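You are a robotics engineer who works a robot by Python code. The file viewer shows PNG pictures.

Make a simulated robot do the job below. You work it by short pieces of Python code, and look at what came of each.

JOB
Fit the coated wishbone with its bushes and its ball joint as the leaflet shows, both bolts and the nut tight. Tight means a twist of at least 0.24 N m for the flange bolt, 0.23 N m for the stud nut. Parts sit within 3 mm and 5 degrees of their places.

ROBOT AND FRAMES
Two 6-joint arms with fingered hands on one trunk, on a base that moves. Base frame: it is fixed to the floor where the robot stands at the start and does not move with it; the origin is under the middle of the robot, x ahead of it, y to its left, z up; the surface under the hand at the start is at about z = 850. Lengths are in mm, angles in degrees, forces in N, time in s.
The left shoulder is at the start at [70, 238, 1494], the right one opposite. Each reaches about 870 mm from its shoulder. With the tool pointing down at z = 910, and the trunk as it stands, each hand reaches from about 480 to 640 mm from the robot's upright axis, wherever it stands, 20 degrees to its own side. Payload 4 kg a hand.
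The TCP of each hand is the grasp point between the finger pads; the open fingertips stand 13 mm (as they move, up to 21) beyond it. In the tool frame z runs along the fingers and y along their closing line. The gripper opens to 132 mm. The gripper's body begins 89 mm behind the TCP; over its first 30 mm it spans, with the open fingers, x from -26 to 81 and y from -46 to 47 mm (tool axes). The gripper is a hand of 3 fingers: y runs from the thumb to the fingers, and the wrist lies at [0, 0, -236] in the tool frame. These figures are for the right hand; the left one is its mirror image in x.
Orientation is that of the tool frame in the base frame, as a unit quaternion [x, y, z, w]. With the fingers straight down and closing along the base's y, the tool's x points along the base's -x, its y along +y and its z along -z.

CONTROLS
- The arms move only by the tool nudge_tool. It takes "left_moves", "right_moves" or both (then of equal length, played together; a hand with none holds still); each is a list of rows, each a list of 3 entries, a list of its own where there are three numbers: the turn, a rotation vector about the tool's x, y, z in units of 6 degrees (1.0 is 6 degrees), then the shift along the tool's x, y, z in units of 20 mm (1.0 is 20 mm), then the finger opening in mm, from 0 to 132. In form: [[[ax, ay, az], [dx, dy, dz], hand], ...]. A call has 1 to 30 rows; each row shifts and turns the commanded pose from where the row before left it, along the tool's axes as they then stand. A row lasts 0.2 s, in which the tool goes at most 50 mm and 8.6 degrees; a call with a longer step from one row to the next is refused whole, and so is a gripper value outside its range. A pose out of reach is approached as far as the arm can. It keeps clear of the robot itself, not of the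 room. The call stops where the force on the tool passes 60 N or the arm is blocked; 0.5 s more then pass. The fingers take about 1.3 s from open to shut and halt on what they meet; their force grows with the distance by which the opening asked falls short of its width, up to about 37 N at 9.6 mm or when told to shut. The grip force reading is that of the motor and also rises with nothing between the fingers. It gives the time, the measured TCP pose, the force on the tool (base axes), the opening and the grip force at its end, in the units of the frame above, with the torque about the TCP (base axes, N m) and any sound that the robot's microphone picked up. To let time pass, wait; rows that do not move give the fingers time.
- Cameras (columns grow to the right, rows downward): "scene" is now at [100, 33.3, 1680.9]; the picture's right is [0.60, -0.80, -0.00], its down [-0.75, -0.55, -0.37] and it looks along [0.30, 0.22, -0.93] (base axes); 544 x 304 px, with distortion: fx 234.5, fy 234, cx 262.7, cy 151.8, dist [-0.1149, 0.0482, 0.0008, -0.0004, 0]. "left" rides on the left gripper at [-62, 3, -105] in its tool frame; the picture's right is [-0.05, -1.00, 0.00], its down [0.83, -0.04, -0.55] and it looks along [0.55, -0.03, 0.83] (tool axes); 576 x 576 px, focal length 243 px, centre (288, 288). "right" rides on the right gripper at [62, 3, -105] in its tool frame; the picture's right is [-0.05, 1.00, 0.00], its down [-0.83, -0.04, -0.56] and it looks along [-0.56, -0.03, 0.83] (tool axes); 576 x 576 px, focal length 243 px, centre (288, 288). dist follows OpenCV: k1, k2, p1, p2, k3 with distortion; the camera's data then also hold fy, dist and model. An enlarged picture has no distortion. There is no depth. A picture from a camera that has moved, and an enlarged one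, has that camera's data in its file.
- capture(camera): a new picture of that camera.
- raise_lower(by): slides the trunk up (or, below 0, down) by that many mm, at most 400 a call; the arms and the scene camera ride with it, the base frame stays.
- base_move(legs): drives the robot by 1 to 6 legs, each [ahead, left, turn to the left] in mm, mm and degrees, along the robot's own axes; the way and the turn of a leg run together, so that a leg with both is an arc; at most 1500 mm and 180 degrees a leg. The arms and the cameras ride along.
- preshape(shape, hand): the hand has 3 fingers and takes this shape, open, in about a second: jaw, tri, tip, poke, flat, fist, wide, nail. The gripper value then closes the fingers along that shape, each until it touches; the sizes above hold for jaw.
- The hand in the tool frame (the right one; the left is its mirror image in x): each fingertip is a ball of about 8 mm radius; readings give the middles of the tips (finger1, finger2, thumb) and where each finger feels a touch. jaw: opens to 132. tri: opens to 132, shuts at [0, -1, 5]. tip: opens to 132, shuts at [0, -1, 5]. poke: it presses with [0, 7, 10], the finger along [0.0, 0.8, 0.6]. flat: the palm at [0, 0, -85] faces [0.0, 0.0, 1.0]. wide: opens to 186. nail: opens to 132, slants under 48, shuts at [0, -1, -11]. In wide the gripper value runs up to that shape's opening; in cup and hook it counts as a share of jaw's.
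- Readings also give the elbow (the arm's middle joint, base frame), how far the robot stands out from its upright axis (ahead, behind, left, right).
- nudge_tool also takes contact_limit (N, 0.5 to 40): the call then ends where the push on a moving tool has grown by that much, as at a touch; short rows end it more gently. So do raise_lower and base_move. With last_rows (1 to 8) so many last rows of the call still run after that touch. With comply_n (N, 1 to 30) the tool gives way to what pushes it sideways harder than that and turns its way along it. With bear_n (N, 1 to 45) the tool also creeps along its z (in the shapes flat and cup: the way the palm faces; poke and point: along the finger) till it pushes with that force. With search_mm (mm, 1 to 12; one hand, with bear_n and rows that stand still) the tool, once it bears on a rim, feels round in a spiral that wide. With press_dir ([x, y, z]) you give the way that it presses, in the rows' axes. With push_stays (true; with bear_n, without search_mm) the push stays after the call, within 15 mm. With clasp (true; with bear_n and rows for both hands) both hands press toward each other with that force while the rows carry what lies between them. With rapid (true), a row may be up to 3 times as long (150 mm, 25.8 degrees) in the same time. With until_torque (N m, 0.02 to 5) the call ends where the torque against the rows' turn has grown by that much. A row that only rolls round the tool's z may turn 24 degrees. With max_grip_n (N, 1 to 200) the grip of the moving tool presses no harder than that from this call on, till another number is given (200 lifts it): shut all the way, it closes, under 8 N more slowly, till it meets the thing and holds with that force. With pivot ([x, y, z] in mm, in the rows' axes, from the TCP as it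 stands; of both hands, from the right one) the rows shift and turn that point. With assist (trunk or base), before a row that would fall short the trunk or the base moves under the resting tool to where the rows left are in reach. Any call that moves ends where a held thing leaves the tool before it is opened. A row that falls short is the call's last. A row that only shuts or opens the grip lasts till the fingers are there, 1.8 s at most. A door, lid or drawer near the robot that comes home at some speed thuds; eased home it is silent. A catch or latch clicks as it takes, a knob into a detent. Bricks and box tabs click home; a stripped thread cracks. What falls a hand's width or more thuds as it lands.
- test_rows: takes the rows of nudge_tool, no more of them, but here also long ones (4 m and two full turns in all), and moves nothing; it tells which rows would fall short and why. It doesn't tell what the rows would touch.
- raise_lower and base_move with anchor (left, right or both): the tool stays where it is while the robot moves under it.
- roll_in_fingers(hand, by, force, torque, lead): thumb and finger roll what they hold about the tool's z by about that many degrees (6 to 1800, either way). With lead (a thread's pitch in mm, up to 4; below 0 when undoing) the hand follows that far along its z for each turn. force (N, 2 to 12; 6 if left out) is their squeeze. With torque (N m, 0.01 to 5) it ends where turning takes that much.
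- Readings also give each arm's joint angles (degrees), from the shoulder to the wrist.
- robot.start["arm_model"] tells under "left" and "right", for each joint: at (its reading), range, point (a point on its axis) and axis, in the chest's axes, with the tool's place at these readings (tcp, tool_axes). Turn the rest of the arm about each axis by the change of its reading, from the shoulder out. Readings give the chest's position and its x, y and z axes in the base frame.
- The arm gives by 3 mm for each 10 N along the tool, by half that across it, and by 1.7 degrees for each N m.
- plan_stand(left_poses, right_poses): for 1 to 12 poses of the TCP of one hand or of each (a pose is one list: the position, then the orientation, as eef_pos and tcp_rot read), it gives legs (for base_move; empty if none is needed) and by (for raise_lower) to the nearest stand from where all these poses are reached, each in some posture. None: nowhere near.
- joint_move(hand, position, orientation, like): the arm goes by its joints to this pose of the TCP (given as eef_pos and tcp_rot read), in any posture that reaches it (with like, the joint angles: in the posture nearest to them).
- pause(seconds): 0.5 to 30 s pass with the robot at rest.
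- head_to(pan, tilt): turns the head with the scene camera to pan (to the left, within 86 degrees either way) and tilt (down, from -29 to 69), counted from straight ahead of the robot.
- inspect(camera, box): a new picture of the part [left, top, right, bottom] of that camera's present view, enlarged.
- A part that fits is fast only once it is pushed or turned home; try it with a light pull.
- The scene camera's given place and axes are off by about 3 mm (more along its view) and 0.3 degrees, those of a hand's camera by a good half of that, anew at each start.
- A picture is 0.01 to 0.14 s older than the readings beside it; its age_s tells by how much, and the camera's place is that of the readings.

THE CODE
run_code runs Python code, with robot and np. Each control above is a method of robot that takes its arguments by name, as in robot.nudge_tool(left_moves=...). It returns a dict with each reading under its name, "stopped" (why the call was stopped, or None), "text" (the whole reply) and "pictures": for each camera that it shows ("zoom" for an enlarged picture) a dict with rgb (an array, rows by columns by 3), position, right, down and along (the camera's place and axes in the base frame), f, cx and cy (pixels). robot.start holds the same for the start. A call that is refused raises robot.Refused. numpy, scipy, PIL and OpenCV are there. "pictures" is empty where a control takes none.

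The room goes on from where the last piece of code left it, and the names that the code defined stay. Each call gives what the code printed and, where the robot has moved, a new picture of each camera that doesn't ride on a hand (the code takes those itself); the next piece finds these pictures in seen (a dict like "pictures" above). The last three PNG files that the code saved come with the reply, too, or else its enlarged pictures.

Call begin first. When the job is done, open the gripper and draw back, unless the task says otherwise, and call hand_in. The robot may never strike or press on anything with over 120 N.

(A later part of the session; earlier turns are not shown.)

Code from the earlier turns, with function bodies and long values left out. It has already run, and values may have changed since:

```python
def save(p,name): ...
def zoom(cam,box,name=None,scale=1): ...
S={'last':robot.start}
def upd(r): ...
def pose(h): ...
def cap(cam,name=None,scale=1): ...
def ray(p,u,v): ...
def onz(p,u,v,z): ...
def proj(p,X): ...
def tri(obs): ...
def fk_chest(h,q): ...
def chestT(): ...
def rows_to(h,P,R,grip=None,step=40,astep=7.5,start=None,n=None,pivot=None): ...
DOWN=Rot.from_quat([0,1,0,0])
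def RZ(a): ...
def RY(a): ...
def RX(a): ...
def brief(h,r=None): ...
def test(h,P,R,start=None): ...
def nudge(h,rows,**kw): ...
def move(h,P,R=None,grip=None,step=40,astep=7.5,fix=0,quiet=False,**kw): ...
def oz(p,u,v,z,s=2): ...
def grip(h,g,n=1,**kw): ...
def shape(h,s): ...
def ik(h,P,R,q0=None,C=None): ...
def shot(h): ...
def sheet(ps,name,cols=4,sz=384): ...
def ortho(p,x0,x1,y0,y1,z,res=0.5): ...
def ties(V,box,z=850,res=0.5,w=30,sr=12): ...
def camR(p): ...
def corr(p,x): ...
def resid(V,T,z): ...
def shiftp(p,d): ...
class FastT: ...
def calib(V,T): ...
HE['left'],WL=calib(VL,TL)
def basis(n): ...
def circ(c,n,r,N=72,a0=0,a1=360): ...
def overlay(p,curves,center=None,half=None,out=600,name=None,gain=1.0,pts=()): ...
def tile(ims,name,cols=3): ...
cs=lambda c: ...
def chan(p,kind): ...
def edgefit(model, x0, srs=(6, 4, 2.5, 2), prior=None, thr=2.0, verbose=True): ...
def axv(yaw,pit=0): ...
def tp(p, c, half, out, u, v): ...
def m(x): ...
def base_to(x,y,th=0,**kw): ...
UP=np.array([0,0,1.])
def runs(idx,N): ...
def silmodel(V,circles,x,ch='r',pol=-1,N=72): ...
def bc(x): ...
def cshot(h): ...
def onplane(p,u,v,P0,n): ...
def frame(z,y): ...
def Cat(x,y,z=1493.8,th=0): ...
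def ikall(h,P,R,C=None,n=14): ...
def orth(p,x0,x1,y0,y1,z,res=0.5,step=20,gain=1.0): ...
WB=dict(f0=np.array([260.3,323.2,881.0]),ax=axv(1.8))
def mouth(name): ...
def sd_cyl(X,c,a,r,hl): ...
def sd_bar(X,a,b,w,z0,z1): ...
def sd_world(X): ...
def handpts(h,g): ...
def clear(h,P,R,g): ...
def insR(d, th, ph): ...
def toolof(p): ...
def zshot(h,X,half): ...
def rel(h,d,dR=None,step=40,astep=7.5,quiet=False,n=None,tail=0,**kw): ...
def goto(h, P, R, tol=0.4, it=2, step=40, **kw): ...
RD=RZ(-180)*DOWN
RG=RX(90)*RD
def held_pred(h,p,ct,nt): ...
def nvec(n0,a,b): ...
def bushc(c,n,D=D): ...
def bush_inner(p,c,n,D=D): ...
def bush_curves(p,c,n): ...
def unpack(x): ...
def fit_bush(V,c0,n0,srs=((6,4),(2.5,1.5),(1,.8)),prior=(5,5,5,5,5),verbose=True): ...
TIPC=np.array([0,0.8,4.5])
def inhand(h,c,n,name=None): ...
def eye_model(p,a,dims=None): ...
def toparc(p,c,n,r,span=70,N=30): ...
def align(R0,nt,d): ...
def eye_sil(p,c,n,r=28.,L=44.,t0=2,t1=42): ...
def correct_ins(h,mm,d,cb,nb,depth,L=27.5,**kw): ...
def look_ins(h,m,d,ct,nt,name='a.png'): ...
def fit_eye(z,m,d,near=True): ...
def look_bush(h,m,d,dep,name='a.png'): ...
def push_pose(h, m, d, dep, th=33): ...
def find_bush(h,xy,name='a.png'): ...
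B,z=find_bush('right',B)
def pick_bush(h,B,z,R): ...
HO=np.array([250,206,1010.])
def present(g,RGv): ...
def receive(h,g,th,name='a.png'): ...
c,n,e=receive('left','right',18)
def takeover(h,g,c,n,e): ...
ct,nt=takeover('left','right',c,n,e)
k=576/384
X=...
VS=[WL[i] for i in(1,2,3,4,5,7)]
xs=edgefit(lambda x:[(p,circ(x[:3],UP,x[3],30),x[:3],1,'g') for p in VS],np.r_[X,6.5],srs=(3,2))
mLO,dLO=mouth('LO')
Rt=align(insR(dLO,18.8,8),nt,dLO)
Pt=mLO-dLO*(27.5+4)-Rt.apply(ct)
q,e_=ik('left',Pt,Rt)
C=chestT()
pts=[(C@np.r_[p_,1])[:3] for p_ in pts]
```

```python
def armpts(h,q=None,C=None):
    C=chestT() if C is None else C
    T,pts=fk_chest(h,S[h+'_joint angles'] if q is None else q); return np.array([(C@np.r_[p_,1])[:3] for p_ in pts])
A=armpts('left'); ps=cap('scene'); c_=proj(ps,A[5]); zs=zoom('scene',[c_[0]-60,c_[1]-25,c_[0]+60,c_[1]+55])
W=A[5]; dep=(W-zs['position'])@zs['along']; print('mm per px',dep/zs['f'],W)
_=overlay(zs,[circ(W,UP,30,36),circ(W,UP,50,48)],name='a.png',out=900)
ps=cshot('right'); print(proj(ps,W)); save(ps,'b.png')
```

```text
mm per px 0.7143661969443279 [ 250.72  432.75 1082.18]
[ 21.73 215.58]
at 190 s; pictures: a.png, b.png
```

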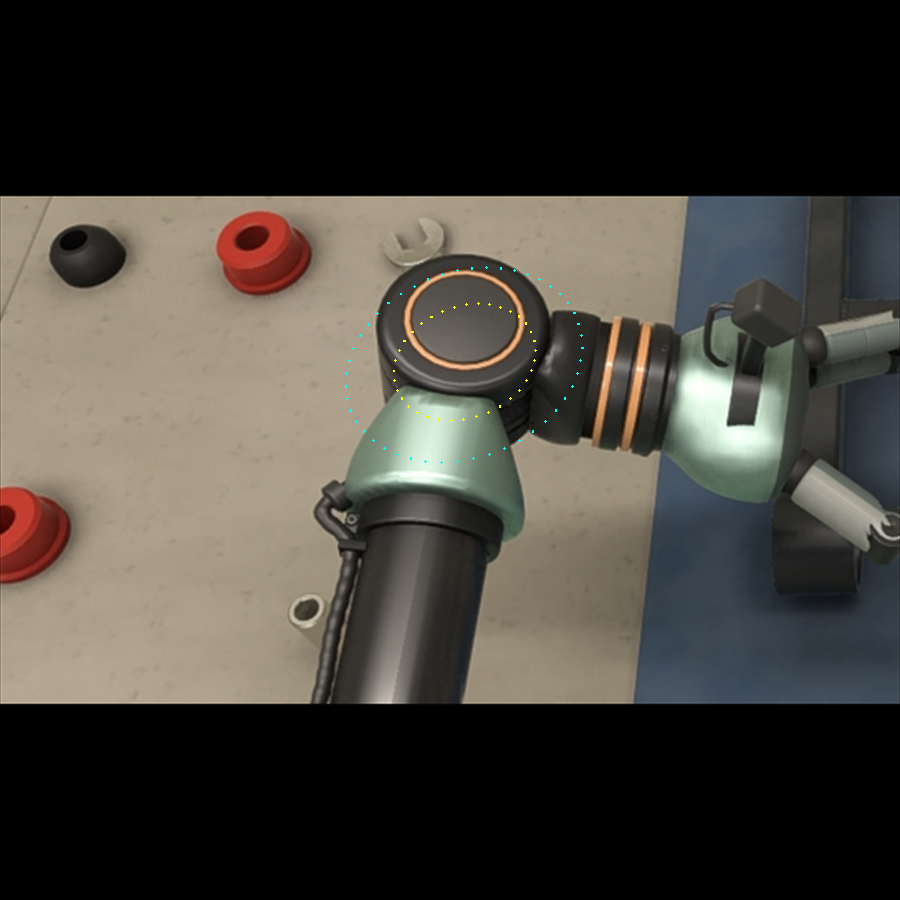

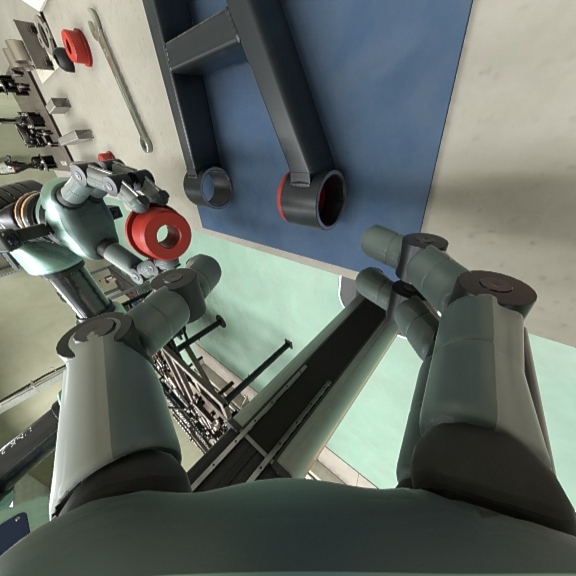

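```python
c,n=held_pred('left',cshot('left'),ct,nt)
Rg2=align(RG,[0,0,-1],n)
goto('right',c+n*(22.5+30)-Rg2.apply([0,0.8,0]),Rg2,it=1)
z=zshot('right',c+n*14,50); c,n=fit_bush([z],c,n,srs=((12,8),(6,4),(2.5,1.5),(1,.8)),prior=(5,5,5,1,1))
Pc,Rc=toolof(z)
rel('right',c+n*22.5-Rc.apply([0,0.8,0])-Pc,step=8,contact_limit=4)
z=zshot('right',c+n*14,55); c,n=fit_bush([z],c,n); Pc,Rc=toolof(z); print(Rc.inv().apply(c-Pc))
_=overlay(z,bush_curves(z,c,n),name='a.png',out=450)
```

```text
right t 192.8 pos [ 253.9  156.6 1006.3] z [-0.01  1.   -0.02] y [-0.01 -0.02 -1.  ] F [1.3, 0.8, -0.7] T [-0.01, 0.02, -0.03] gap 68.9 gf 0.1 q [10.1, 6.3, 0.0, 70.7, 94.7, -92.8, 80.9] 
bush [ 251.    208.27 1008.45] [0.018, -1.0, 0.015]
right t 194.3 pos [ 249.9  184.1 1008.8] z [-0.01  1.   -0.02] y [-0.   -0.02 -1.  ] F [0.5, -0.5, -1.1] T [0.02, -0.02, 0.01] gap 68.9 gf 0.1 q [9.1, 2.6, 0.0, 72.7, 91.3, -91.5, 81.7] 
bush [ 251.63  207.78 1008.24] [0.021, -1.0, 0.013]
[ 1.21  1.05 22.15]
at 194 s; pictures: scene, a.png
```

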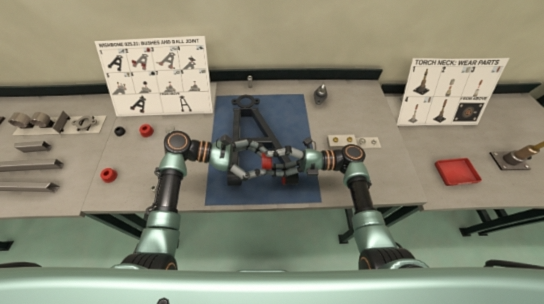

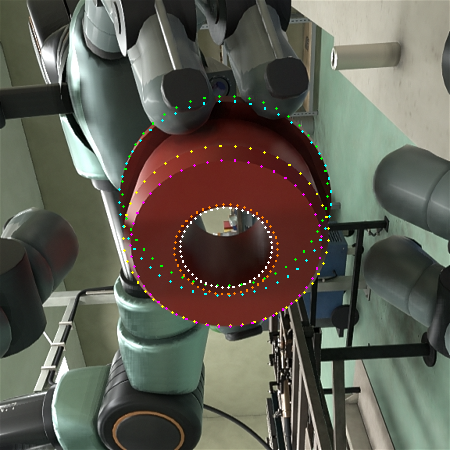

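```python
rel('right',Rc.apply([1.0,0.2,0]),quiet=True)
grip('right',0,max_grip_n=15); upd(robot.pause(seconds=0.5)); brief('right'); print(S.get('right_touch'))
assert all(k is not None for k in S['right_touch'])
grip('left',78)
c,n,e=receive('left','right',25)
```

```text
right t 197.4 pos [ 251.5  184.4 1007.3] z [-0.01  1.   -0.02] y [-0.   -0.02 -1.  ] F [-0.2, 0.0, 0.2] T [-0.01, 0.0, 0.02] gap 38.0 gf 14.9 q [9.3, 2.6, 0.0, 72.2, 91.3, -91.5, 81.5] 
[[9.1, 22.1, 5.3], [-9.4, 21.0, 4.4], [0.7, -21.2, 3.6]]
left t 199.9 pos [ 251.2  224.1 1016.4] z [ 0.02 -0.91 -0.41] y [1.   0.02 0.  ] F [0.3, 0.0, 0.8] T [0.02, -0.01, -0.01] gap 78.1 gf 0.0 q [6.4, -0.8, 0.0, 94.3, 65.0, -93.5, 10.0] 
bush [ 252.51  209.04 1006.08] [0.023, -1.0, 0.004]
bush [ 251.99  209.34 1006.91] [0.025, -1.0, 0.004]
off in tool [0.17 1.05 0.02]
axial [ 9.57 -1.01  2.17]
at 202 s; pictures: scene, a.png
```

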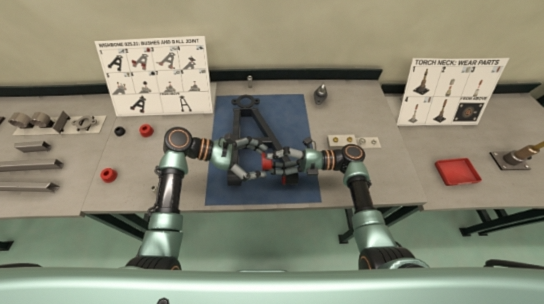

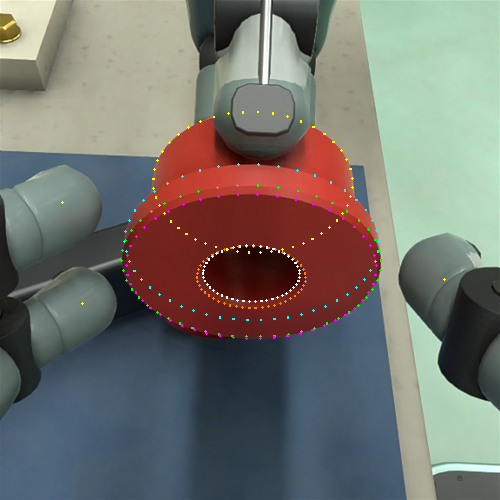

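```python
ct,nt=takeover('left','right',c,n,n*0.9)
grip('right',70)
rel('right',[0,-50,0],step=25,quiet=True)
move('right',[270,30,1020],RX(40)*RD,quiet=True)
tilt=np.degrees(np.arccos(nt[2]))
Rt=align(insR(dLO,tilt,3),nt,dLO); Pt=mLO-dLO*(27.5+4)-Rt.apply(ct)
q,e_=ik('left',Pt,Rt); print(q,armpts('left',q)[3:],clear('left',Pt,Rt,60))
```

```text
left t 204.1 pos [ 250.   206.5 1008.1] z [ 0.01 -0.91 -0.41] y [1.   0.01 0.  ] F [-0.5, -0.5, -0.4] T [0.0, -0.01, 0.0] gap 44.7 gf 16.1 q [6.3, -3.6, 0.0, 93.0, 62.1, -93.1, 8.5] 
[[-9.0, 26.1, 1.8], [9.6, 25.1, 5.6], [-0.8, -25.0, 2.8]]
held: c [1.61 2.02 0.55] n [-0.508, 0.028, 0.861] tilt 30.6
left t 206.3 pos [ 250.1  206.7 1008.2] z [ 0.01 -0.91 -0.41] y [1.   0.01 0.  ] F [0.5, 0.7, 0.2] T [-0.01, -0.02, -0.01] gap 44.3 gf 16.0 q [6.3, -3.6, 0.0, 93.0, 62.2, -93.0, 8.6] 
[ 10.71  13.87   0.    65.89  73.36 -86.77 -16.31] [[ -49.44  520.29 1100.91]
 [  41.49  536.71 1050.41]
 [ 249.68  557.46 1003.35]
 [ 251.35  510.14  975.36]] (np.float64(10.2), 'mat')
at 210 s; pictures: scene, a.png
```

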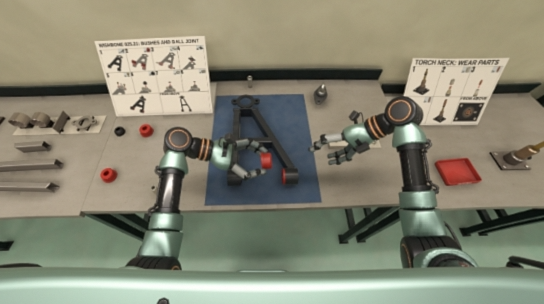

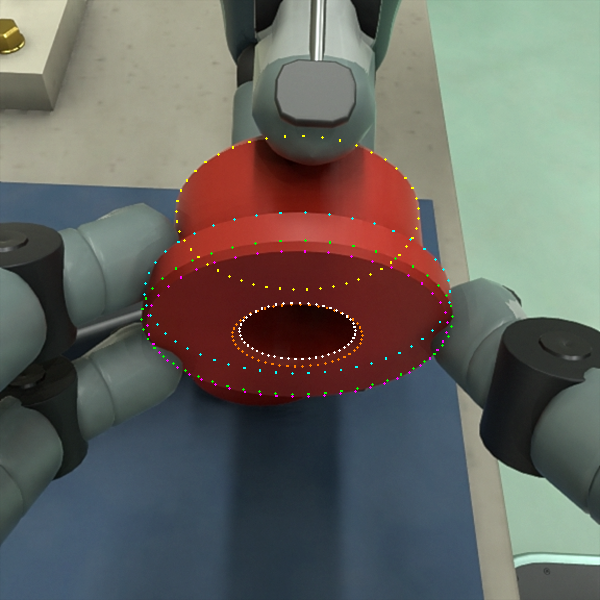

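```python
def approach_ins(h,m,d,ct,nt,ph):
    tilt=np.degrees(np.arccos(nt[2]))
    Rt=align(insR(d,tilt,ph),nt,d); Pt=m-d*(27.5+5)-Rt.apply(ct)
    print('clear',clear(h,Pt,Rt,46))
    for P_ in(Pt+[0,0,70],Pt,Pt+d*20):
        t=test(h,P_,Rt); assert t.startswith('every'),t
    goto(h,Pt+[0,0,70],Rt,it=1)
    r=rel(h,[0,0,-69],step=10,contact_limit=4); assert not r['stopped']
    mm,cb,nb,z=look_ins(h,m,d,ct,nt,None)
    correct_ins(h,mm,d,cb,nb,-1.5,contact_limit=4,quiet=True)
    return look_ins(h,mm,d,ct,nt)
mm,cb,nb,z=approach_ins('left',mLO,dLO,ct,nt,3)
```

```text
clear (np.float64(9.9), 'mat')
left t 211.9 pos [256.8 352.7 953.3] z [ 0.03 -0.86 -0.51] y [1.   0.01 0.05] F [-0.2, -0.3, 0.4] T [0.0, 0.03, 0.02] gap 44.2 gf 16.6 q [7.0, 16.9, 0.0, 83.5, 75.9, -90.3, -2.7] 
left t 215.1 pos [256.4 350.9 884.6] z [ 0.03 -0.86 -0.51] y [1.   0.   0.05] F [-0.2, 0.7, -0.7] T [0.01, -0.01, -0.01] gap 44.2 gf 16.1 q [9.7, 13.7, 0.0, 67.9, 73.1, -86.8, -15.3] 
mouth [260.31 323.42 880.62] depth -2.2 lateral [-1.68 -0.05  1.86] ang [1.17 0.04 0.13]
mouth [260.2  324.76 880.02] depth -2.0 lateral [-0.59 -0.02 -0.27] ang [0.31 0.01 0.13]
at 216 s; pictures: scene, a.png
```

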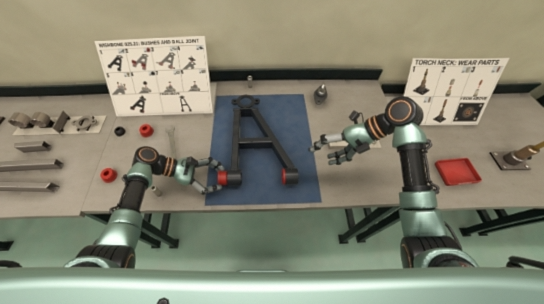

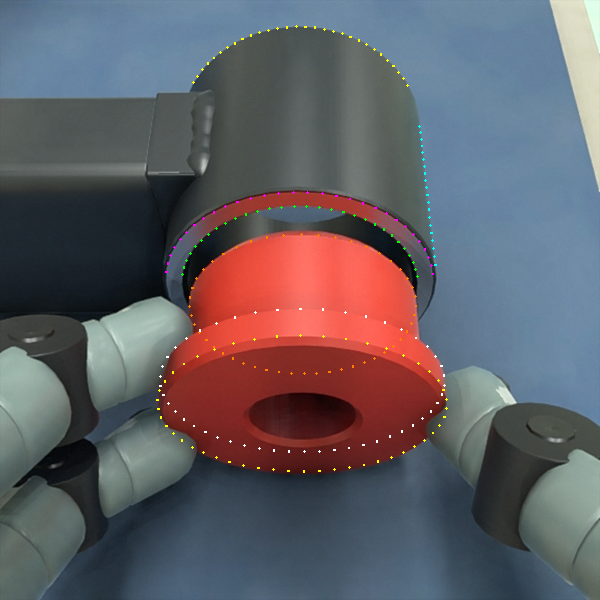

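```python
def slide_in(h,mm,d,cb,nb,ct,nt):
    correct_ins(h,mm,d,cb,nb,0,contact_limit=4,quiet=True)
    r=rel(h,d*13,step=1.2,contact_limit=2.5)
    m2,cb,nb,z=look_ins(h,mm,d,ct,nt)
    return (cb+nb*27.5-m2)@d
def let_go(h,mm,d,dep):
    rel(h,-d*0.6,quiet=True)
    grip(h,57)
    rel(h,-d*22+UP*12,step=5,contact_limit=4)
    return look_bush(h,mm,d,dep,'b.png')
dep=slide_in('left',mm,dLO,cb,nb,ct,nt)
if dep>7.5: let_go('left',mm,dLO,dep)
```

```text
left t 218.0 pos [258.7 346.2 883.5] z [ 0.03 -0.84 -0.54] y [1.   0.   0.05] F [-0.3, 0.4, 0.9] T [0.01, -0.01, -0.02] gap 44.0 gf 16.0 q [9.7, 12.7, 0.0, 69.3, 70.4, -86.6, -13.7] STOP:stopped in row 6 (left hand): the force on the tool changed by as much as was asked; the commanded pose now lies on the row's line, as far along as the tool got
mouth [260.51 324.48 882.01] depth 3.8 lateral [0.53 0.02 0.4 ] ang [0.7  0.02 0.25]
at 218 s; pictures: scene, a.png
```

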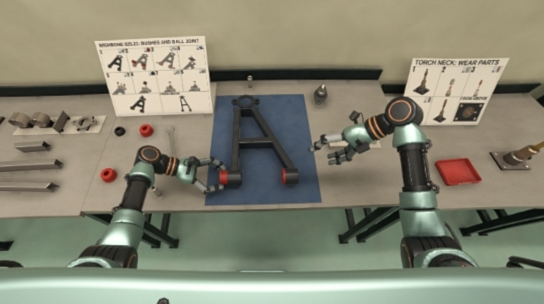

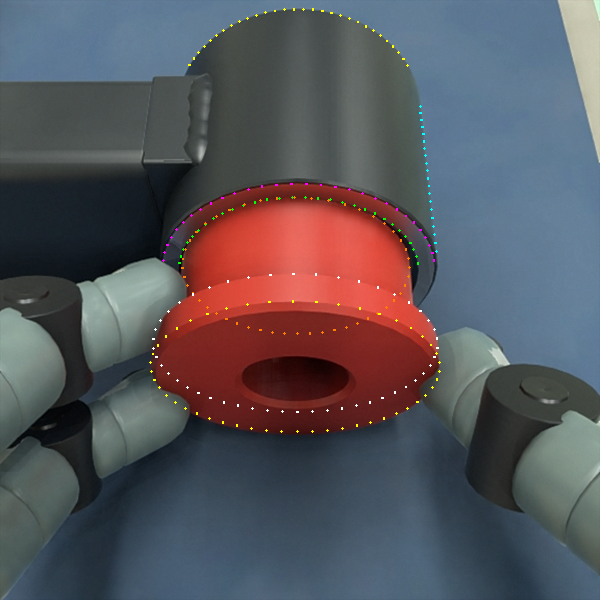

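```python
r=rel('left',dLO*8+np.array([-.3,0,-.3]),step=1.0,contact_limit=3)
m2,cb,nb,z=look_ins('left',mm,dLO,ct,nt); dep=(cb+nb*27.5-m2)@dLO
```

```text
left t 219.8 pos [258.3 343.8 882.1] z [ 0.03 -0.84 -0.54] y [1.   0.   0.05] F [-0.7, 1.7, 0.2] T [0.02, 0.0, 0.0] gap 43.9 gf 15.5 q [9.7, 12.5, 0.0, 69.2, 70.2, -86.4, -13.8] STOP:stopped in row 6 (left hand): the force on the tool changed by as much as was asked; the commanded pose now lies on the row's line, as far along as the tool got
mouth [259.65 325.41 882.14] depth 5.5 lateral [0.07 0.   0.05] ang [3.21 0.1  0.97]
at 220 s; pictures: scene, a.png
```

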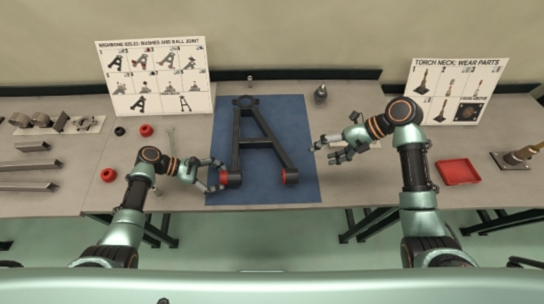

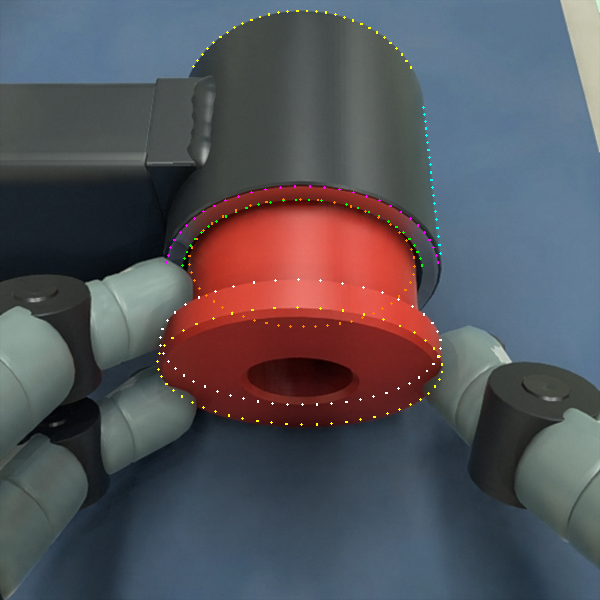

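```python
ct,nt=inhand('left',cb,nb)
correct_ins('left',m2,dLO,cb,nb,dep-0.5,contact_limit=4)
m2,cb,nb,z=look_ins('left',mm,dLO,ct,nt,None); dep=(cb+nb*27.5-m2)@dLO
r=rel('left',dLO*6,step=1.0,contact_limit=2.5)
m2,cb,nb,z=look_ins('left',mm,dLO,ct,nt); dep=(cb+nb*27.5-m2)@dLO
```

```text
held: c [2.21 2.27 0.63] n [-0.581, 0.019, 0.814] tilt 35.5
left t 220.4 pos [257.9 347.1 884. ] z [ 0.04 -0.81 -0.58] y [1.   0.02 0.05] F [-1.2, 4.3, 0.4] T [0.04, 0.03, -0.01] gap 43.8 gf 15.9 q [8.1, 12.2, 0.0, 73.8, 66.7, -85.7, -9.9] 
mouth [259.1  322.74 881.72] depth 3.9 lateral [ 0.37  0.01 -0.26] ang [-0.95 -0.03 -0.27]
left t 222.0 pos [258.2 342.1 883.5] z [ 0.04 -0.81 -0.58] y [1.   0.02 0.05] F [-0.3, 1.7, -0.4] T [0.0, 0.01, 0.02] gap 43.7 gf 15.8 q [8.0, 11.8, 0.0, 73.8, 66.5, -85.5, -9.9] STOP:stopped in row 6 (left hand): the force on the tool changed by as much as was asked; the commanded pose now lies on the row's line, as far along as the tool got
mouth [259.37 325.07 881.91] depth 7.9 lateral [ 0.31  0.01 -0.6 ] ang [-1.36 -0.04 -0.33]
at 222 s; pictures: scene, a.png
```

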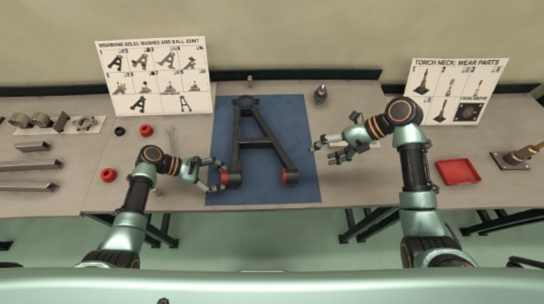

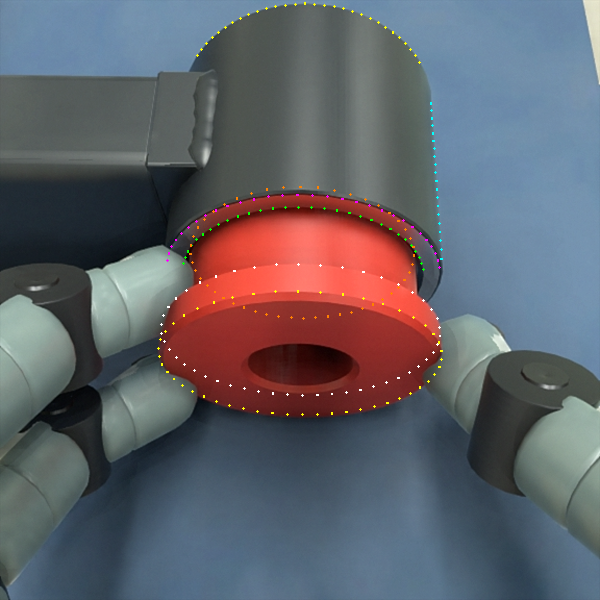

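```python
m3,cb,nb=let_go('left',m2,dLO,dep)
def push_home(h,m,d,dep0):
    Pp,Rp=push_pose(h,m,d,dep0-9)
    print('clear',clear(h,Pp,Rp,16))
    rel(h,UP*8-d*3,quiet=True)
    grip(h,16)
    r=goto(h,Pp,Rp,step=8,it=1,contact_limit=4)
    r=rel(h,d*(30-dep0),step=1.5,contact_limit=4)
    upd(robot.pause(seconds=0.5)); print(S[h+'_mean force'],S.get(h+'_touch'))
    return look_bush(h,m,d,21)
dep=(cb+nb*27.5-m3)@dLO
if dep>6: push_home('left',np.array([259.6,323.8,881.5]),dLO,dep)
```

```text
left t 225.1 pos [259.2 363.3 897.4] z [ 0.04 -0.81 -0.58] y [1.   0.02 0.05] F [0.2, -0.1, 0.1] T [0.02, 0.05, -0.01] gap 57.3 gf 0.1 q [7.8, 15.1, 0.0, 75.7, 69.6, -86.9, -8.6] 
mouth [260.48 324.4  881.9 ] depth 4.9 lateral [0.   0.   1.69] ang [ 1.56  0.05 -3.59]
at 225 s; pictures: scene, b.png
```

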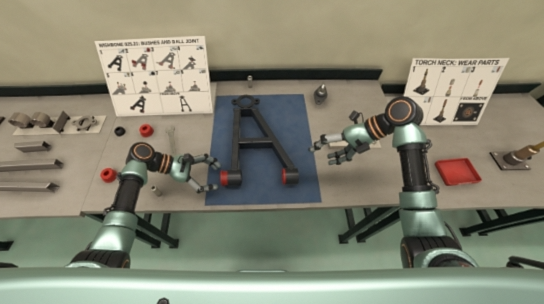

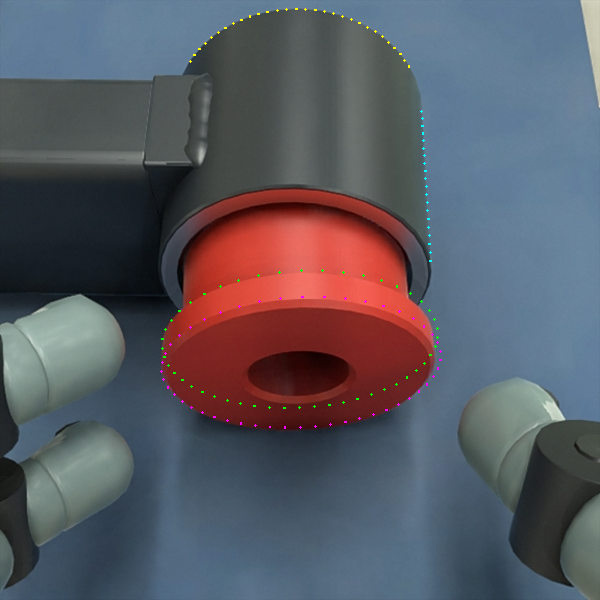

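```python
_=push_home('left',np.array([259.8,323.8,881.5]),dLO,5)
```

```text
clear (np.float64(4.1), 'mat')
left t 229.5 pos [258.1 368.5 878.2] z [ 0.21 -0.81 -0.54] y [ 0.97  0.25 -0.01] F [-0.2, -0.2, -0.8] T [0.04, -0.02, -0.02] gap 15.9 gf 0.1 q [1.5, 16.4, 0.0, 77.4, 75.3, -75.1, -2.9] 
left t 233.7 pos [259.3 345.1 880. ] z [ 0.21 -0.81 -0.54] y [ 0.97  0.25 -0.  ] F [0.4, 1.0, 0.6] T [0.0, -0.02, -0.04] gap 17.2 gf 0.0 q [1.4, 13.3, 0.0, 78.9, 71.9, -74.8, -1.5] STOP:stopped in row 17 (left hand): the force on the tool changed by as much as was asked; the commanded pose now lies on the row's line, as far along as the tool got
[0.23, 1.73, 0.2] [None, None, [-5.0, -19.0, 14.5]]
mouth [258.73 325.12 881.8 ] depth 22.2 lateral [-0.15 -0.   -1.02] ang [-0.06 -0.   -0.11]
at 234 s; pictures: scene, a.png
```

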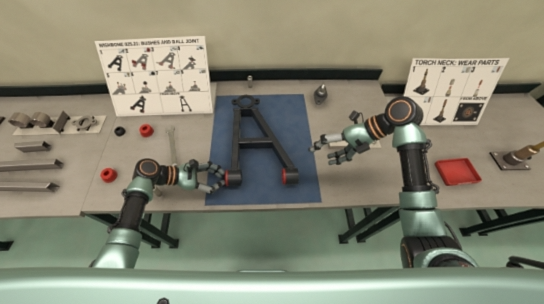

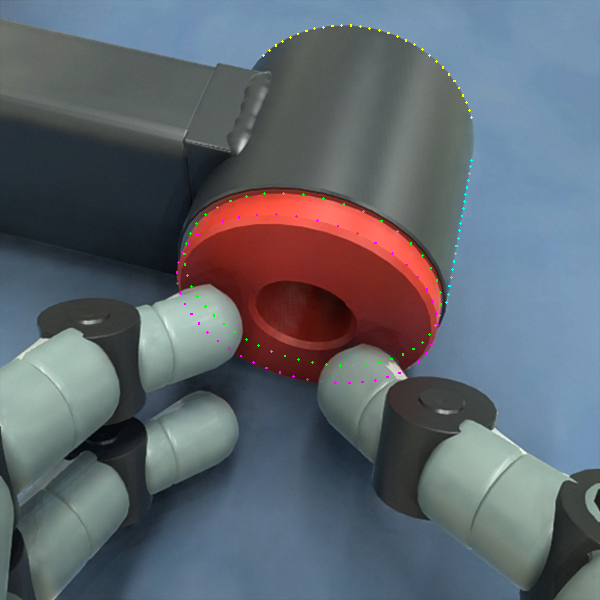

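```python
rel('left',-dLO*12+UP*12,step=8,quiet=True)
rel('left',[0,10,100],quiet=True)
move('left',[280,500,1010],DOWN)
grip('left',76)
base_to(-200,380)
B=np.array([279,757,850.5])
print(test('left',B+[0,0,80],DOWN).split('\n')[0],test('left',B+[0,0,22],DOWN).split('\n')[0])
move('left',B+[0,0,140],DOWN)
goto('left',B+[0,0,80],DOWN)
B,z=find_bush('left',B); print(B,toolof(z)[0])
```

```text
left t 239.1 pos [ 277.8  485.  1007.6] z [ 0.09 -0.08 -0.99] y [ 0.13  0.99 -0.06] F [0.3, 0.7, 0.2] T [0.03, 0.0, -0.03] gap 16.1 gf 0.1 q [13.9, 13.4, 0.0, 107.6, 19.5, -115.2, 89.5] 
base [-198.7, 382.5, 0.2] None
every row is in reach every row is in reach
left t 243.4 pos [278.6 756.9 991.5] z [-0.   -0.01 -1.  ] y [-0.    1.   -0.01] F [0.4, -1.2, 0.4] T [-0.01, -0.01, 0.03] gap 75.6 gf 0.1 q [15.3, 26.6, 0.0, 98.3, 28.1, -112.8, 94.3] 
left t 245.4 pos [279.6 757.1 930.1] z [-0.01 -0.   -1.  ] y [-0.  1. -0.] F [0.5, -0.6, -0.8] T [0.03, 0.01, -0.04] gap 75.6 gf 0.0 q [12.8, 23.3, 0.0, 90.8, 23.5, -103.8, 90.5] 
bush [275.34 764.86 848.94] [0.001, -0.002, 1.0]
[275.34 764.86 848.94] [278.98 757.2  928.69]
at 245 s; pictures: scene, a.png
```

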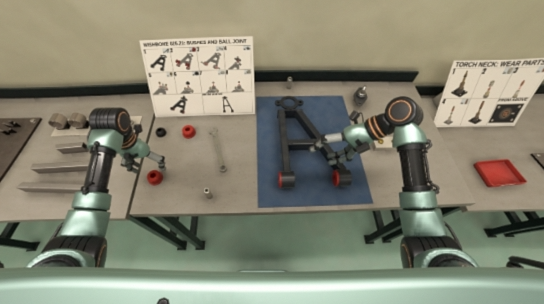

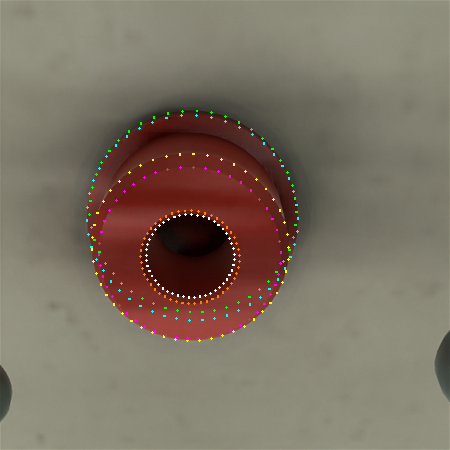

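```python
Pc,Rc=toolof(z); rel('left',[B[0]-Pc[0],B[1]-Pc[1],-25],quiet=True)
B,z=find_bush('left',B,None)
pick_bush('left',B,z,DOWN)
move('left',[270,640,1000],DOWN)
base_to(-200,267)
HO=np.array([250,267,1010.]); RGL=RX(-90)*DOWN
move('right',HO+[0,-100,45],insR([0,1,0],25,0))
grip('right',80)
present('left',RGL)
c,n,e=receive('right','left',25)
```

```text
bush [276.49 765.36 849.71] [0.002, -0.001, 1.0]
37.7 [[-9.3, 21.8, 4.7], [8.9, 21.6, 5.5], [0.3, -21.2, 4.5]]
left t 251.4 pos [276.7 765.  971.2] z [-0.01  0.   -1.  ] y [0. 1. 0.] F [0.6, 0.1, -0.9] T [-0.01, 0.03, 0.03] gap 37.5 gf 15.0 q [13.9, 26.7, 0.0, 96.2, 27.2, -109.8, 92.9] 
left t 252.5 pos [274.  702.6 983.3] z [-0. -0. -1.] y [-0.  1. -0.] F [0.9, 1.2, 0.7] T [0.0, 0.01, -0.01] gap 37.5 gf 15.0 q [14.1, 16.9, 0.0, 102.1, 18.4, -115.5, 94.1] 
base [-201.5, 269.4, -0.1] None
right t 257.7 pos [ 250.9  169.6 1055.1] z [ 0.    0.9  -0.43] y [ 1. -0.  0.] F [0.1, -0.2, -0.7] T [-0.01, -0.02, -0.04] gap 69.6 gf 0.0 q [7.1, 13.8, 0.0, 99.7, 79.4, -94.7, 15.7] 
left t 261.9 pos [ 250.7  288.7 1009.8] z [ 0. -1. -0.] y [-0.01 -0.   -1.  ] F [0.1, 0.1, -0.2] T [0.0, 0.01, -0.01] gap 37.5 gf 14.8 q [7.5, 3.0, 0.0, 74.2, 92.9, -90.3, 82.0] 
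right t 263.1 pos [ 251.1  253.1 1018.7] z [-0.01  0.91 -0.42] y [1.   0.01 0.  ] F [0.3, -0.3, -0.1] T [-0.03, -0.02, -0.01] gap 78.3 gf 0.0 q [6.5, -2.3, 0.0, 95.1, 63.2, -95.5, 10.1] 
bush [ 253.42  266.83 1009.33] [-0.013, 1.0, -0.012]
bush [ 252.04  266.91 1009.43] [-0.012, 1.0, -0.01]
off in tool [0.22 0.6  0.61]
axial [ 7.72 -2.19  2.42]
at 265 s; pictures: scene, a.png
```

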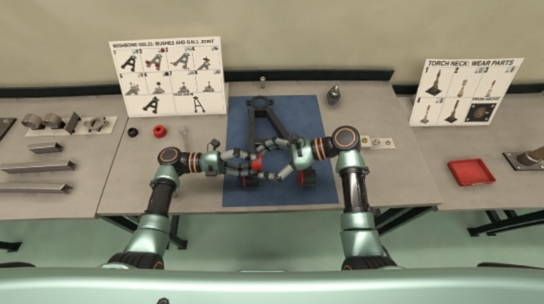

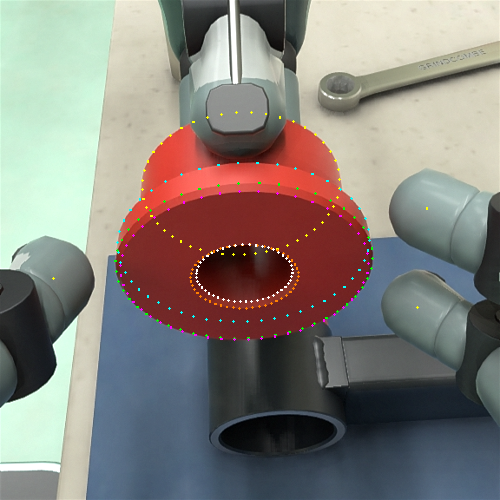

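```python
ct,nt=takeover('right','left',c,n,(e-n*(e@n)+n*1.5)/0.8)
```

```text
right t 267.8 pos [ 251.6  264.7 1010.3] z [-0.    0.91 -0.42] y [ 1.    0.01 -0.  ] F [-0.7, 0.1, -0.3] T [-0.02, -0.01, 0.06] gap 44.7 gf 16.2 q [6.8, -4.4, 0.0, 93.2, 60.9, -94.9, 8.6] 
[[7.9, 26.5, 3.0], [-9.2, 25.9, 4.5], [0.5, -24.7, 4.2]]
held: c [-2.3   1.12 -0.21] n [0.511, -0.004, 0.86] tilt 30.7
right t 270.0 pos [ 251.8  264.4 1010.3] z [-0.01  0.91 -0.42] y [1.   0.01 0.  ] F [-0.5, 0.7, 1.2] T [0.02, 0.03, 0.01] gap 44.1 gf 15.7 q [6.8, -4.3, 0.0, 93.2, 61.0, -94.8, 8.6]
at 270 s; pictures: scene, a.png
```

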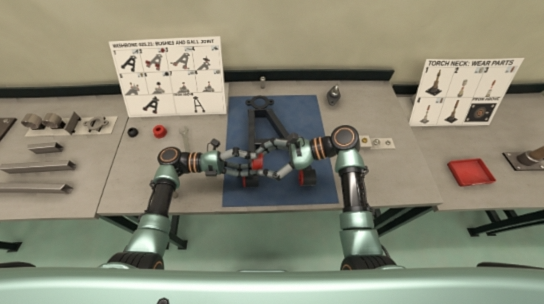

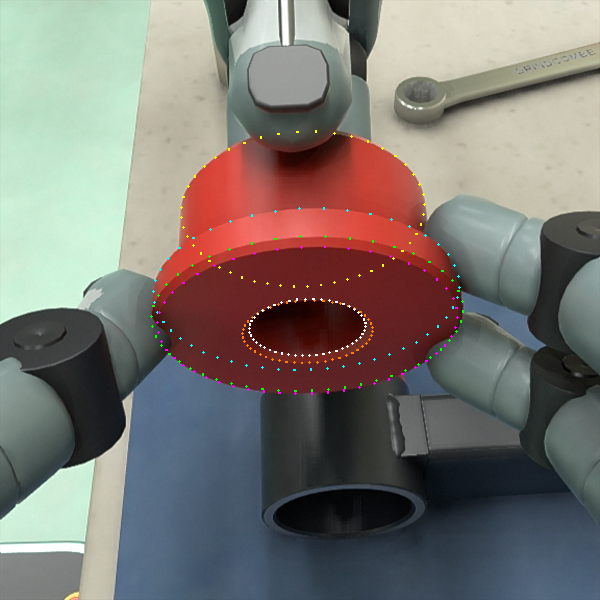

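```python
grip('left',70)
rel('left',[0,50,0],step=25,quiet=True)
move('left',[270,440,1020],RX(-40)*DOWN,quiet=True)
WB['f0']=np.array([259.6,323.8,881.5])
def sd_world(X):
    f0,a=WB['f0'],WB['ax']
    return dict(mat=X[:,2]-854,eyeL=sd_cyl(X,f0-a*22,a,28,22),eyeR=sd_cyl(X,f0-a*208.5,a,28,25),legL=sd_bar(X,(283,302),(548,311),22,854,905),legR=sd_bar(X,(286,114),(548,243),21,854,905),cross=sd_bar(X,(398,295),(402,185),21,860,903))
FARRED=True
def fit_eye(z,m,d,near=True):
    def model(x):
        c=x[:3]; sl=eye_sil(z,c,d); nr=min(sl,key=lambda s:s[:,0].mean())
        M=[(z,toparc(z,c+d*43.6,d,28,45),c+d*44,1,'r') if FARRED else (z,toparc(z,c+d*43.6,d,28,55),c+d*44,0,'b'),(z,nr,c+d*22,0,'b')]
        if near: M+=[(z,toparc(z,c,d,24.3,75),c,1,'R'),(z,toparc(z,c,d,27.4,75),c,-1,'R')]
        return M
    x=edgefit(lambda x:model(x)[:2],np.array(m),srs=(10,5),thr=.5,prior=[3,3,.5],verbose=False)
    x=edgefit(model,x,srs=(4,2,1),thr=.5,prior=[2,2,1],verbose=False)
    return x,[m_[1] for m_ in model(x)]
mLI,dLI=mouth('LI')
mm,cb,nb,z=approach_ins('right',mLI,dLI,ct,nt,6)
```

```text
clear (np.float64(5.4), 'eyeR')
right t 275.7 pos [259.3 247.7 953.2] z [ 0.03  0.86 -0.51] y [0.99 0.03 0.11] F [-0.3, -0.9, 0.3] T [-0.02, -0.01, 0.0] gap 43.9 gf 16.0 q [6.6, -2.8, 0.0, 86.8, 56.5, -90.1, -3.4] 
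right t 278.9 pos [257.5 249.  883.2] z [ 0.03  0.86 -0.51] y [0.99 0.03 0.11] F [-0.8, 1.2, -0.2] T [0.04, 0.02, -0.02] gap 43.9 gf 16.1 q [8.4, -2.3, 0.0, 71.9, 57.7, -82.9, -14.4] 
mouth [261.36 276.66 881.32] depth -1.6 lateral [-2.37 -0.07  0.37] ang [0.16 0.01 0.23]
mouth [261.63 276.65 881.66] depth -1.0 lateral [1.19 0.04 0.45] ang [0.05 0.   0.16]
at 279 s; pictures: scene, a.png
```

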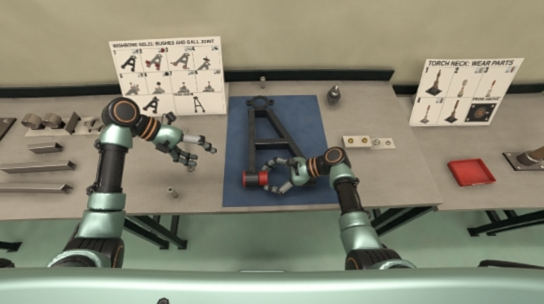

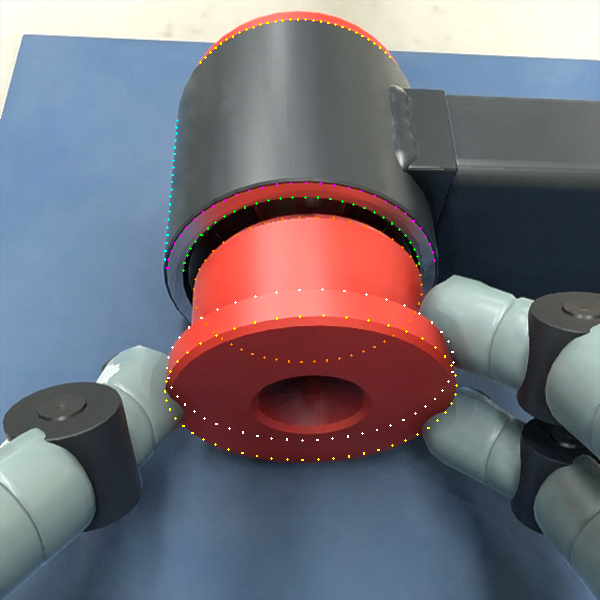

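```python
def trim_ins(h,mm,d,cb,nb,ct,nt,depth=-1,it=3):
    for i in range(it):
        e=mm+d*depth-UP*0.5-(cb+nb*27.5); lat=e-d*(e@d)
        if np.linalg.norm(lat)<0.45: break
        rel(h,lat*0.75+d*(e@d)*0.5,quiet=True,contact_limit=4)
        mm,cb,nb,z=look_ins(h,mm,d,ct,nt,None)
    return mm,cb,nb
mm,cb,nb=trim_ins('right',mm,dLI,cb,nb,ct,nt)
r=rel('right',dLI*13,step=1.2,contact_limit=2.5)
m2,cb,nb,z=look_ins('right',mm,dLI,ct,nt); dep=(cb+nb*27.5-m2)@dLI
```

```text
mouth [260.97 276.21 882.55] depth -0.6 lateral [-0.22 -0.01 -0.93] ang [0.01 0.   0.24]
mouth [260.94 276.18 882.55] depth -1.1 lateral [-0.32 -0.01 -0.98] ang [-0.02 -0.    0.2 ]
mouth [261.2  277.69 883.26] depth -1.8 lateral [ 0.72  0.02 -0.08] ang [-0.02 -0.    0.26]
right t 283.9 pos [260.7 259.2 883.6] z [ 0.03  0.86 -0.51] y [0.99 0.03 0.11] F [-0.8, -1.1, 0.1] T [-0.01, 0.0, 0.0] gap 43.9 gf 16.5 q [8.9, -3.7, 0.0, 71.1, 56.3, -82.4, -14.4] STOP:stopped in row 11 (right hand): the force on the tool changed by as much as was asked; the commanded pose now lies on the row's line, as far along as the tool got
mouth [262.12 277.9  882.75] depth 9.3 lateral [ 0.35  0.01 -0.39] ang [1.09 0.03 0.68]
at 284 s; pictures: scene, a.png
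```

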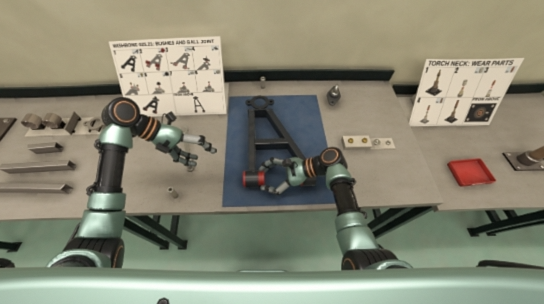

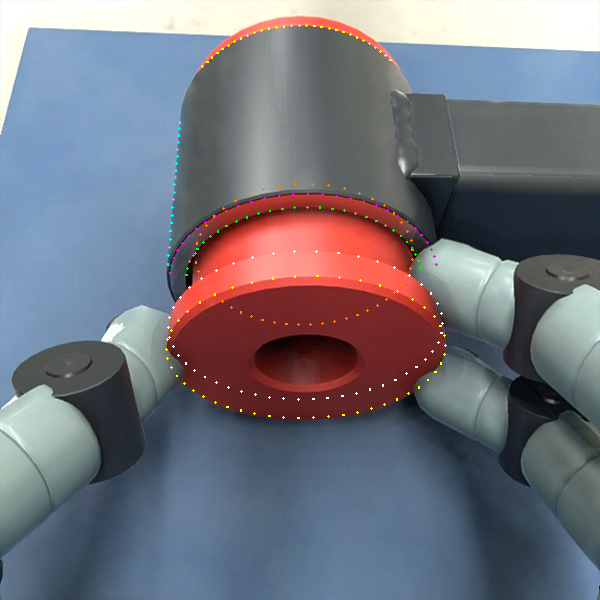

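```python
m3,cb,nb=let_go('right',m2,dLI,dep); dep=(cb+nb*27.5-m3)@dLI
if dep>4: push_home('right',np.array([261.5,277.3,882]),dLI,dep)
```

```text
right t 287.1 pos [261.5 236.9 896.1] z [ 0.03  0.86 -0.51] y [0.99 0.03 0.11] F [0.1, -0.4, -0.2] T [-0.04, -0.01, 0.02] gap 57.1 gf 0.0 q [8.4, -0.8, 0.0, 74.2, 58.9, -84.5, -12.7] 
mouth [260.05 276.35 882.28] depth 9.7 lateral [-0.11 -0.   -1.23] ang [-2.16 -0.07  0.  ]
clear (np.float64(-0.1), 'eyeR')
right t 291.4 pos [259.4 234.4 880. ] z [ 0.16  0.83 -0.54] y [ 0.98 -0.19 -0.  ] F [0.5, 0.1, 0.1] T [-0.01, 0.03, 0.0] gap 16.0 gf 0.1 q [2.7, -1.7, 0.0, 79.1, 56.5, -76.4, -1.0] 
right t 295.0 pos [260.3 251.7 879. ] z [ 0.16  0.83 -0.54] y [ 0.98 -0.19 -0.  ] F [0.2, -2.0, 0.2] T [0.0, 0.02, 0.04] gap 15.0 gf 0.2 q [2.7, -4.2, 0.0, 79.1, 53.9, -76.0, -0.8] STOP:stopped in row 14 (right hand): the force on the tool changed by as much as was asked; the commanded pose now lies on the row's line, as far along as the tool got
[-0.21, -2.35, 0.38] [None, None, [5.4, -18.7, 15.0]]
mouth [260.89 277.24 882.82] depth 22.1 lateral [-0.06 -0.   -1.07] ang [-0.08 -0.    0.12]
at 296 s; pictures: scene, b.png, a.png
```

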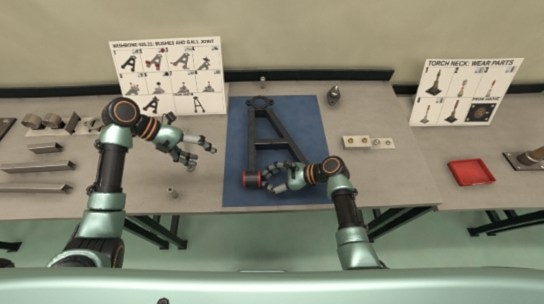

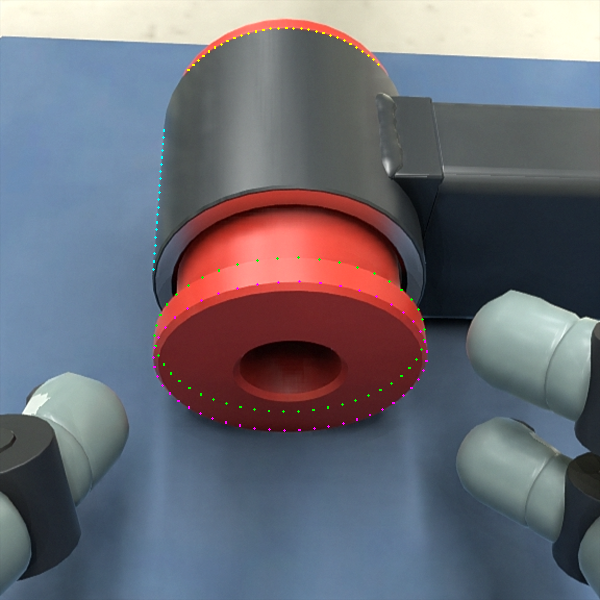

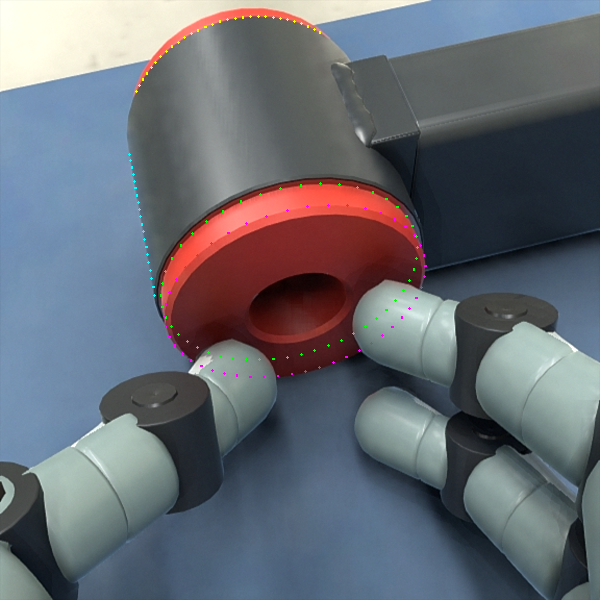

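```python
rel('right',-dLI*8+UP*16,step=8,quiet=True)
rel('right',[0,-10,80],quiet=True)
move('right',HO+[0,-120,50],insR([0,1,0],25,0))
grip('right',80)
move('left',[330,620,980],DOWN)
grip('left',76)
base_to(-80,330)
B=np.array([477,675,850.5])
print(test('left',B+[0,0,70],DOWN).split('\n')[0],test('left',B+[0,0,22],DOWN).split('\n')[0])
goto('left',B+[0,0,70],DOWN)
B,z=find_bush('left',B); print(B,toolof(z)[0])
```

```text
right t 298.9 pos [ 250.2  148.  1060.6] z [-0.    0.91 -0.42] y [ 1. -0. -0.] F [-0.2, -0.9, 0.2] T [0.0, -0.02, 0.0] gap 15.4 gf 0.0 q [7.5, 18.1, 0.0, 98.9, 83.9, -94.3, 15.7] 
left t 301.6 pos [329.2 619.6 980.7] z [ 0.  0. -1.] y [-0.  1. -0.] F [-0.6, 0.4, 0.2] T [0.02, 0.01, -0.05] gap 69.5 gf 0.0 q [24.1, 18.5, 0.0, 86.2, 18.0, -110.3, 89.1] 
base [-81.5, 326.5, -0.2] None
every row is in reach every row is in reach
left t 307.1 pos [476.9 675.6 919.4] z [ 0.  0. -1.] y [-0.  1.  0.] F [-0.7, 0.0, 0.6] T [-0.02, -0.02, 0.0] gap 75.1 gf 0.0 q [27.2, 14.6, 0.0, 71.1, 13.2, -98.7, 85.6] 
bush [476.23 675.71 849.85] [0.002, -0.0, 1.0]
[476.23 675.71 849.85] [477.25 676.49 920.35]
at 307 s; pictures: scene, a.png
```

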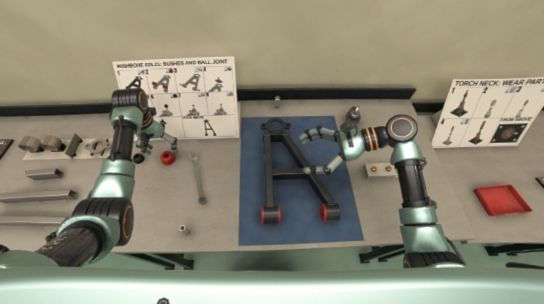

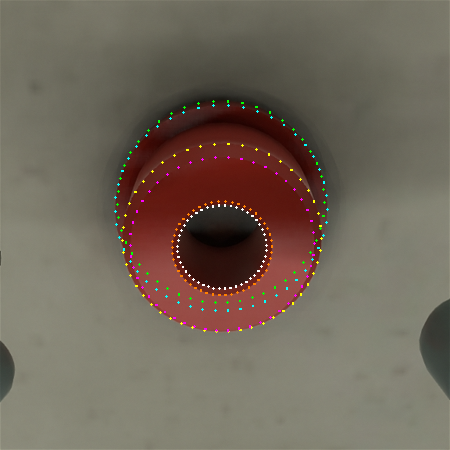

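```python
pick_bush('left',B,z,DOWN)
base_to(-200,206)
HO=np.array([250,206,1010.])
move('right',HO+[0,-100,40],insR([0,1,0],20,0))
present('left',RGL)
c,n,e=receive('right','left',20)
```

```text
38.1 [[-9.7, 21.4, 4.6], [9.0, 21.8, 5.4], [-0.3, -20.6, 4.0]]
left t 312.9 pos [478.6 672.8 974. ] z [-0. -0. -1.] y [-0.  1.  0.] F [-0.1, -0.4, 0.5] T [-0.02, 0.0, -0.02] gap 38.2 gf 15.1 q [28.9, 15.5, 0.0, 78.1, 14.1, -107.5, 87.0] 
base [-196.8, 204.6, -0.2] None
right t 315.7 pos [ 252.3  108.4 1050.4] z [ 0.    0.94 -0.34] y [ 1. -0. -0.] F [0.6, -0.6, -0.1] T [-0.01, 0.0, -0.01] gap 79.3 gf 0.0 q [5.7, 14.7, 0.0, 96.3, 84.9, -92.4, 11.5] 
left t 319.4 pos [ 248.2  226.7 1009.3] z [ 0. -1.  0.] y [ 0. -0. -1.] F [0.0, -0.4, -0.2] T [-0.01, 0.0, -0.01] gap 37.8 gf 14.9 q [6.7, 3.0, 0.0, 74.8, 93.0, -90.8, 81.4] 
right t 321.1 pos [ 246.7  188.6 1017.4] z [ 0.    0.94 -0.34] y [ 1. -0. -0.] F [-0.1, 0.4, 0.8] T [-0.01, 0.02, 0.0] gap 79.3 gf 0.0 q [4.5, -0.1, 0.0, 93.7, 70.0, -92.7, 7.7] 
bush [ 250.26  206.3  1008.87] [0.009, 1.0, -0.001]
bush [ 250.77  208.   1009.02] [0.011, 1.0, -0.004]
off in tool [-0.79  0.64 -0.01]
axial [7.88 0.62 3.39]
at 324 s; pictures: scene, a.png
```

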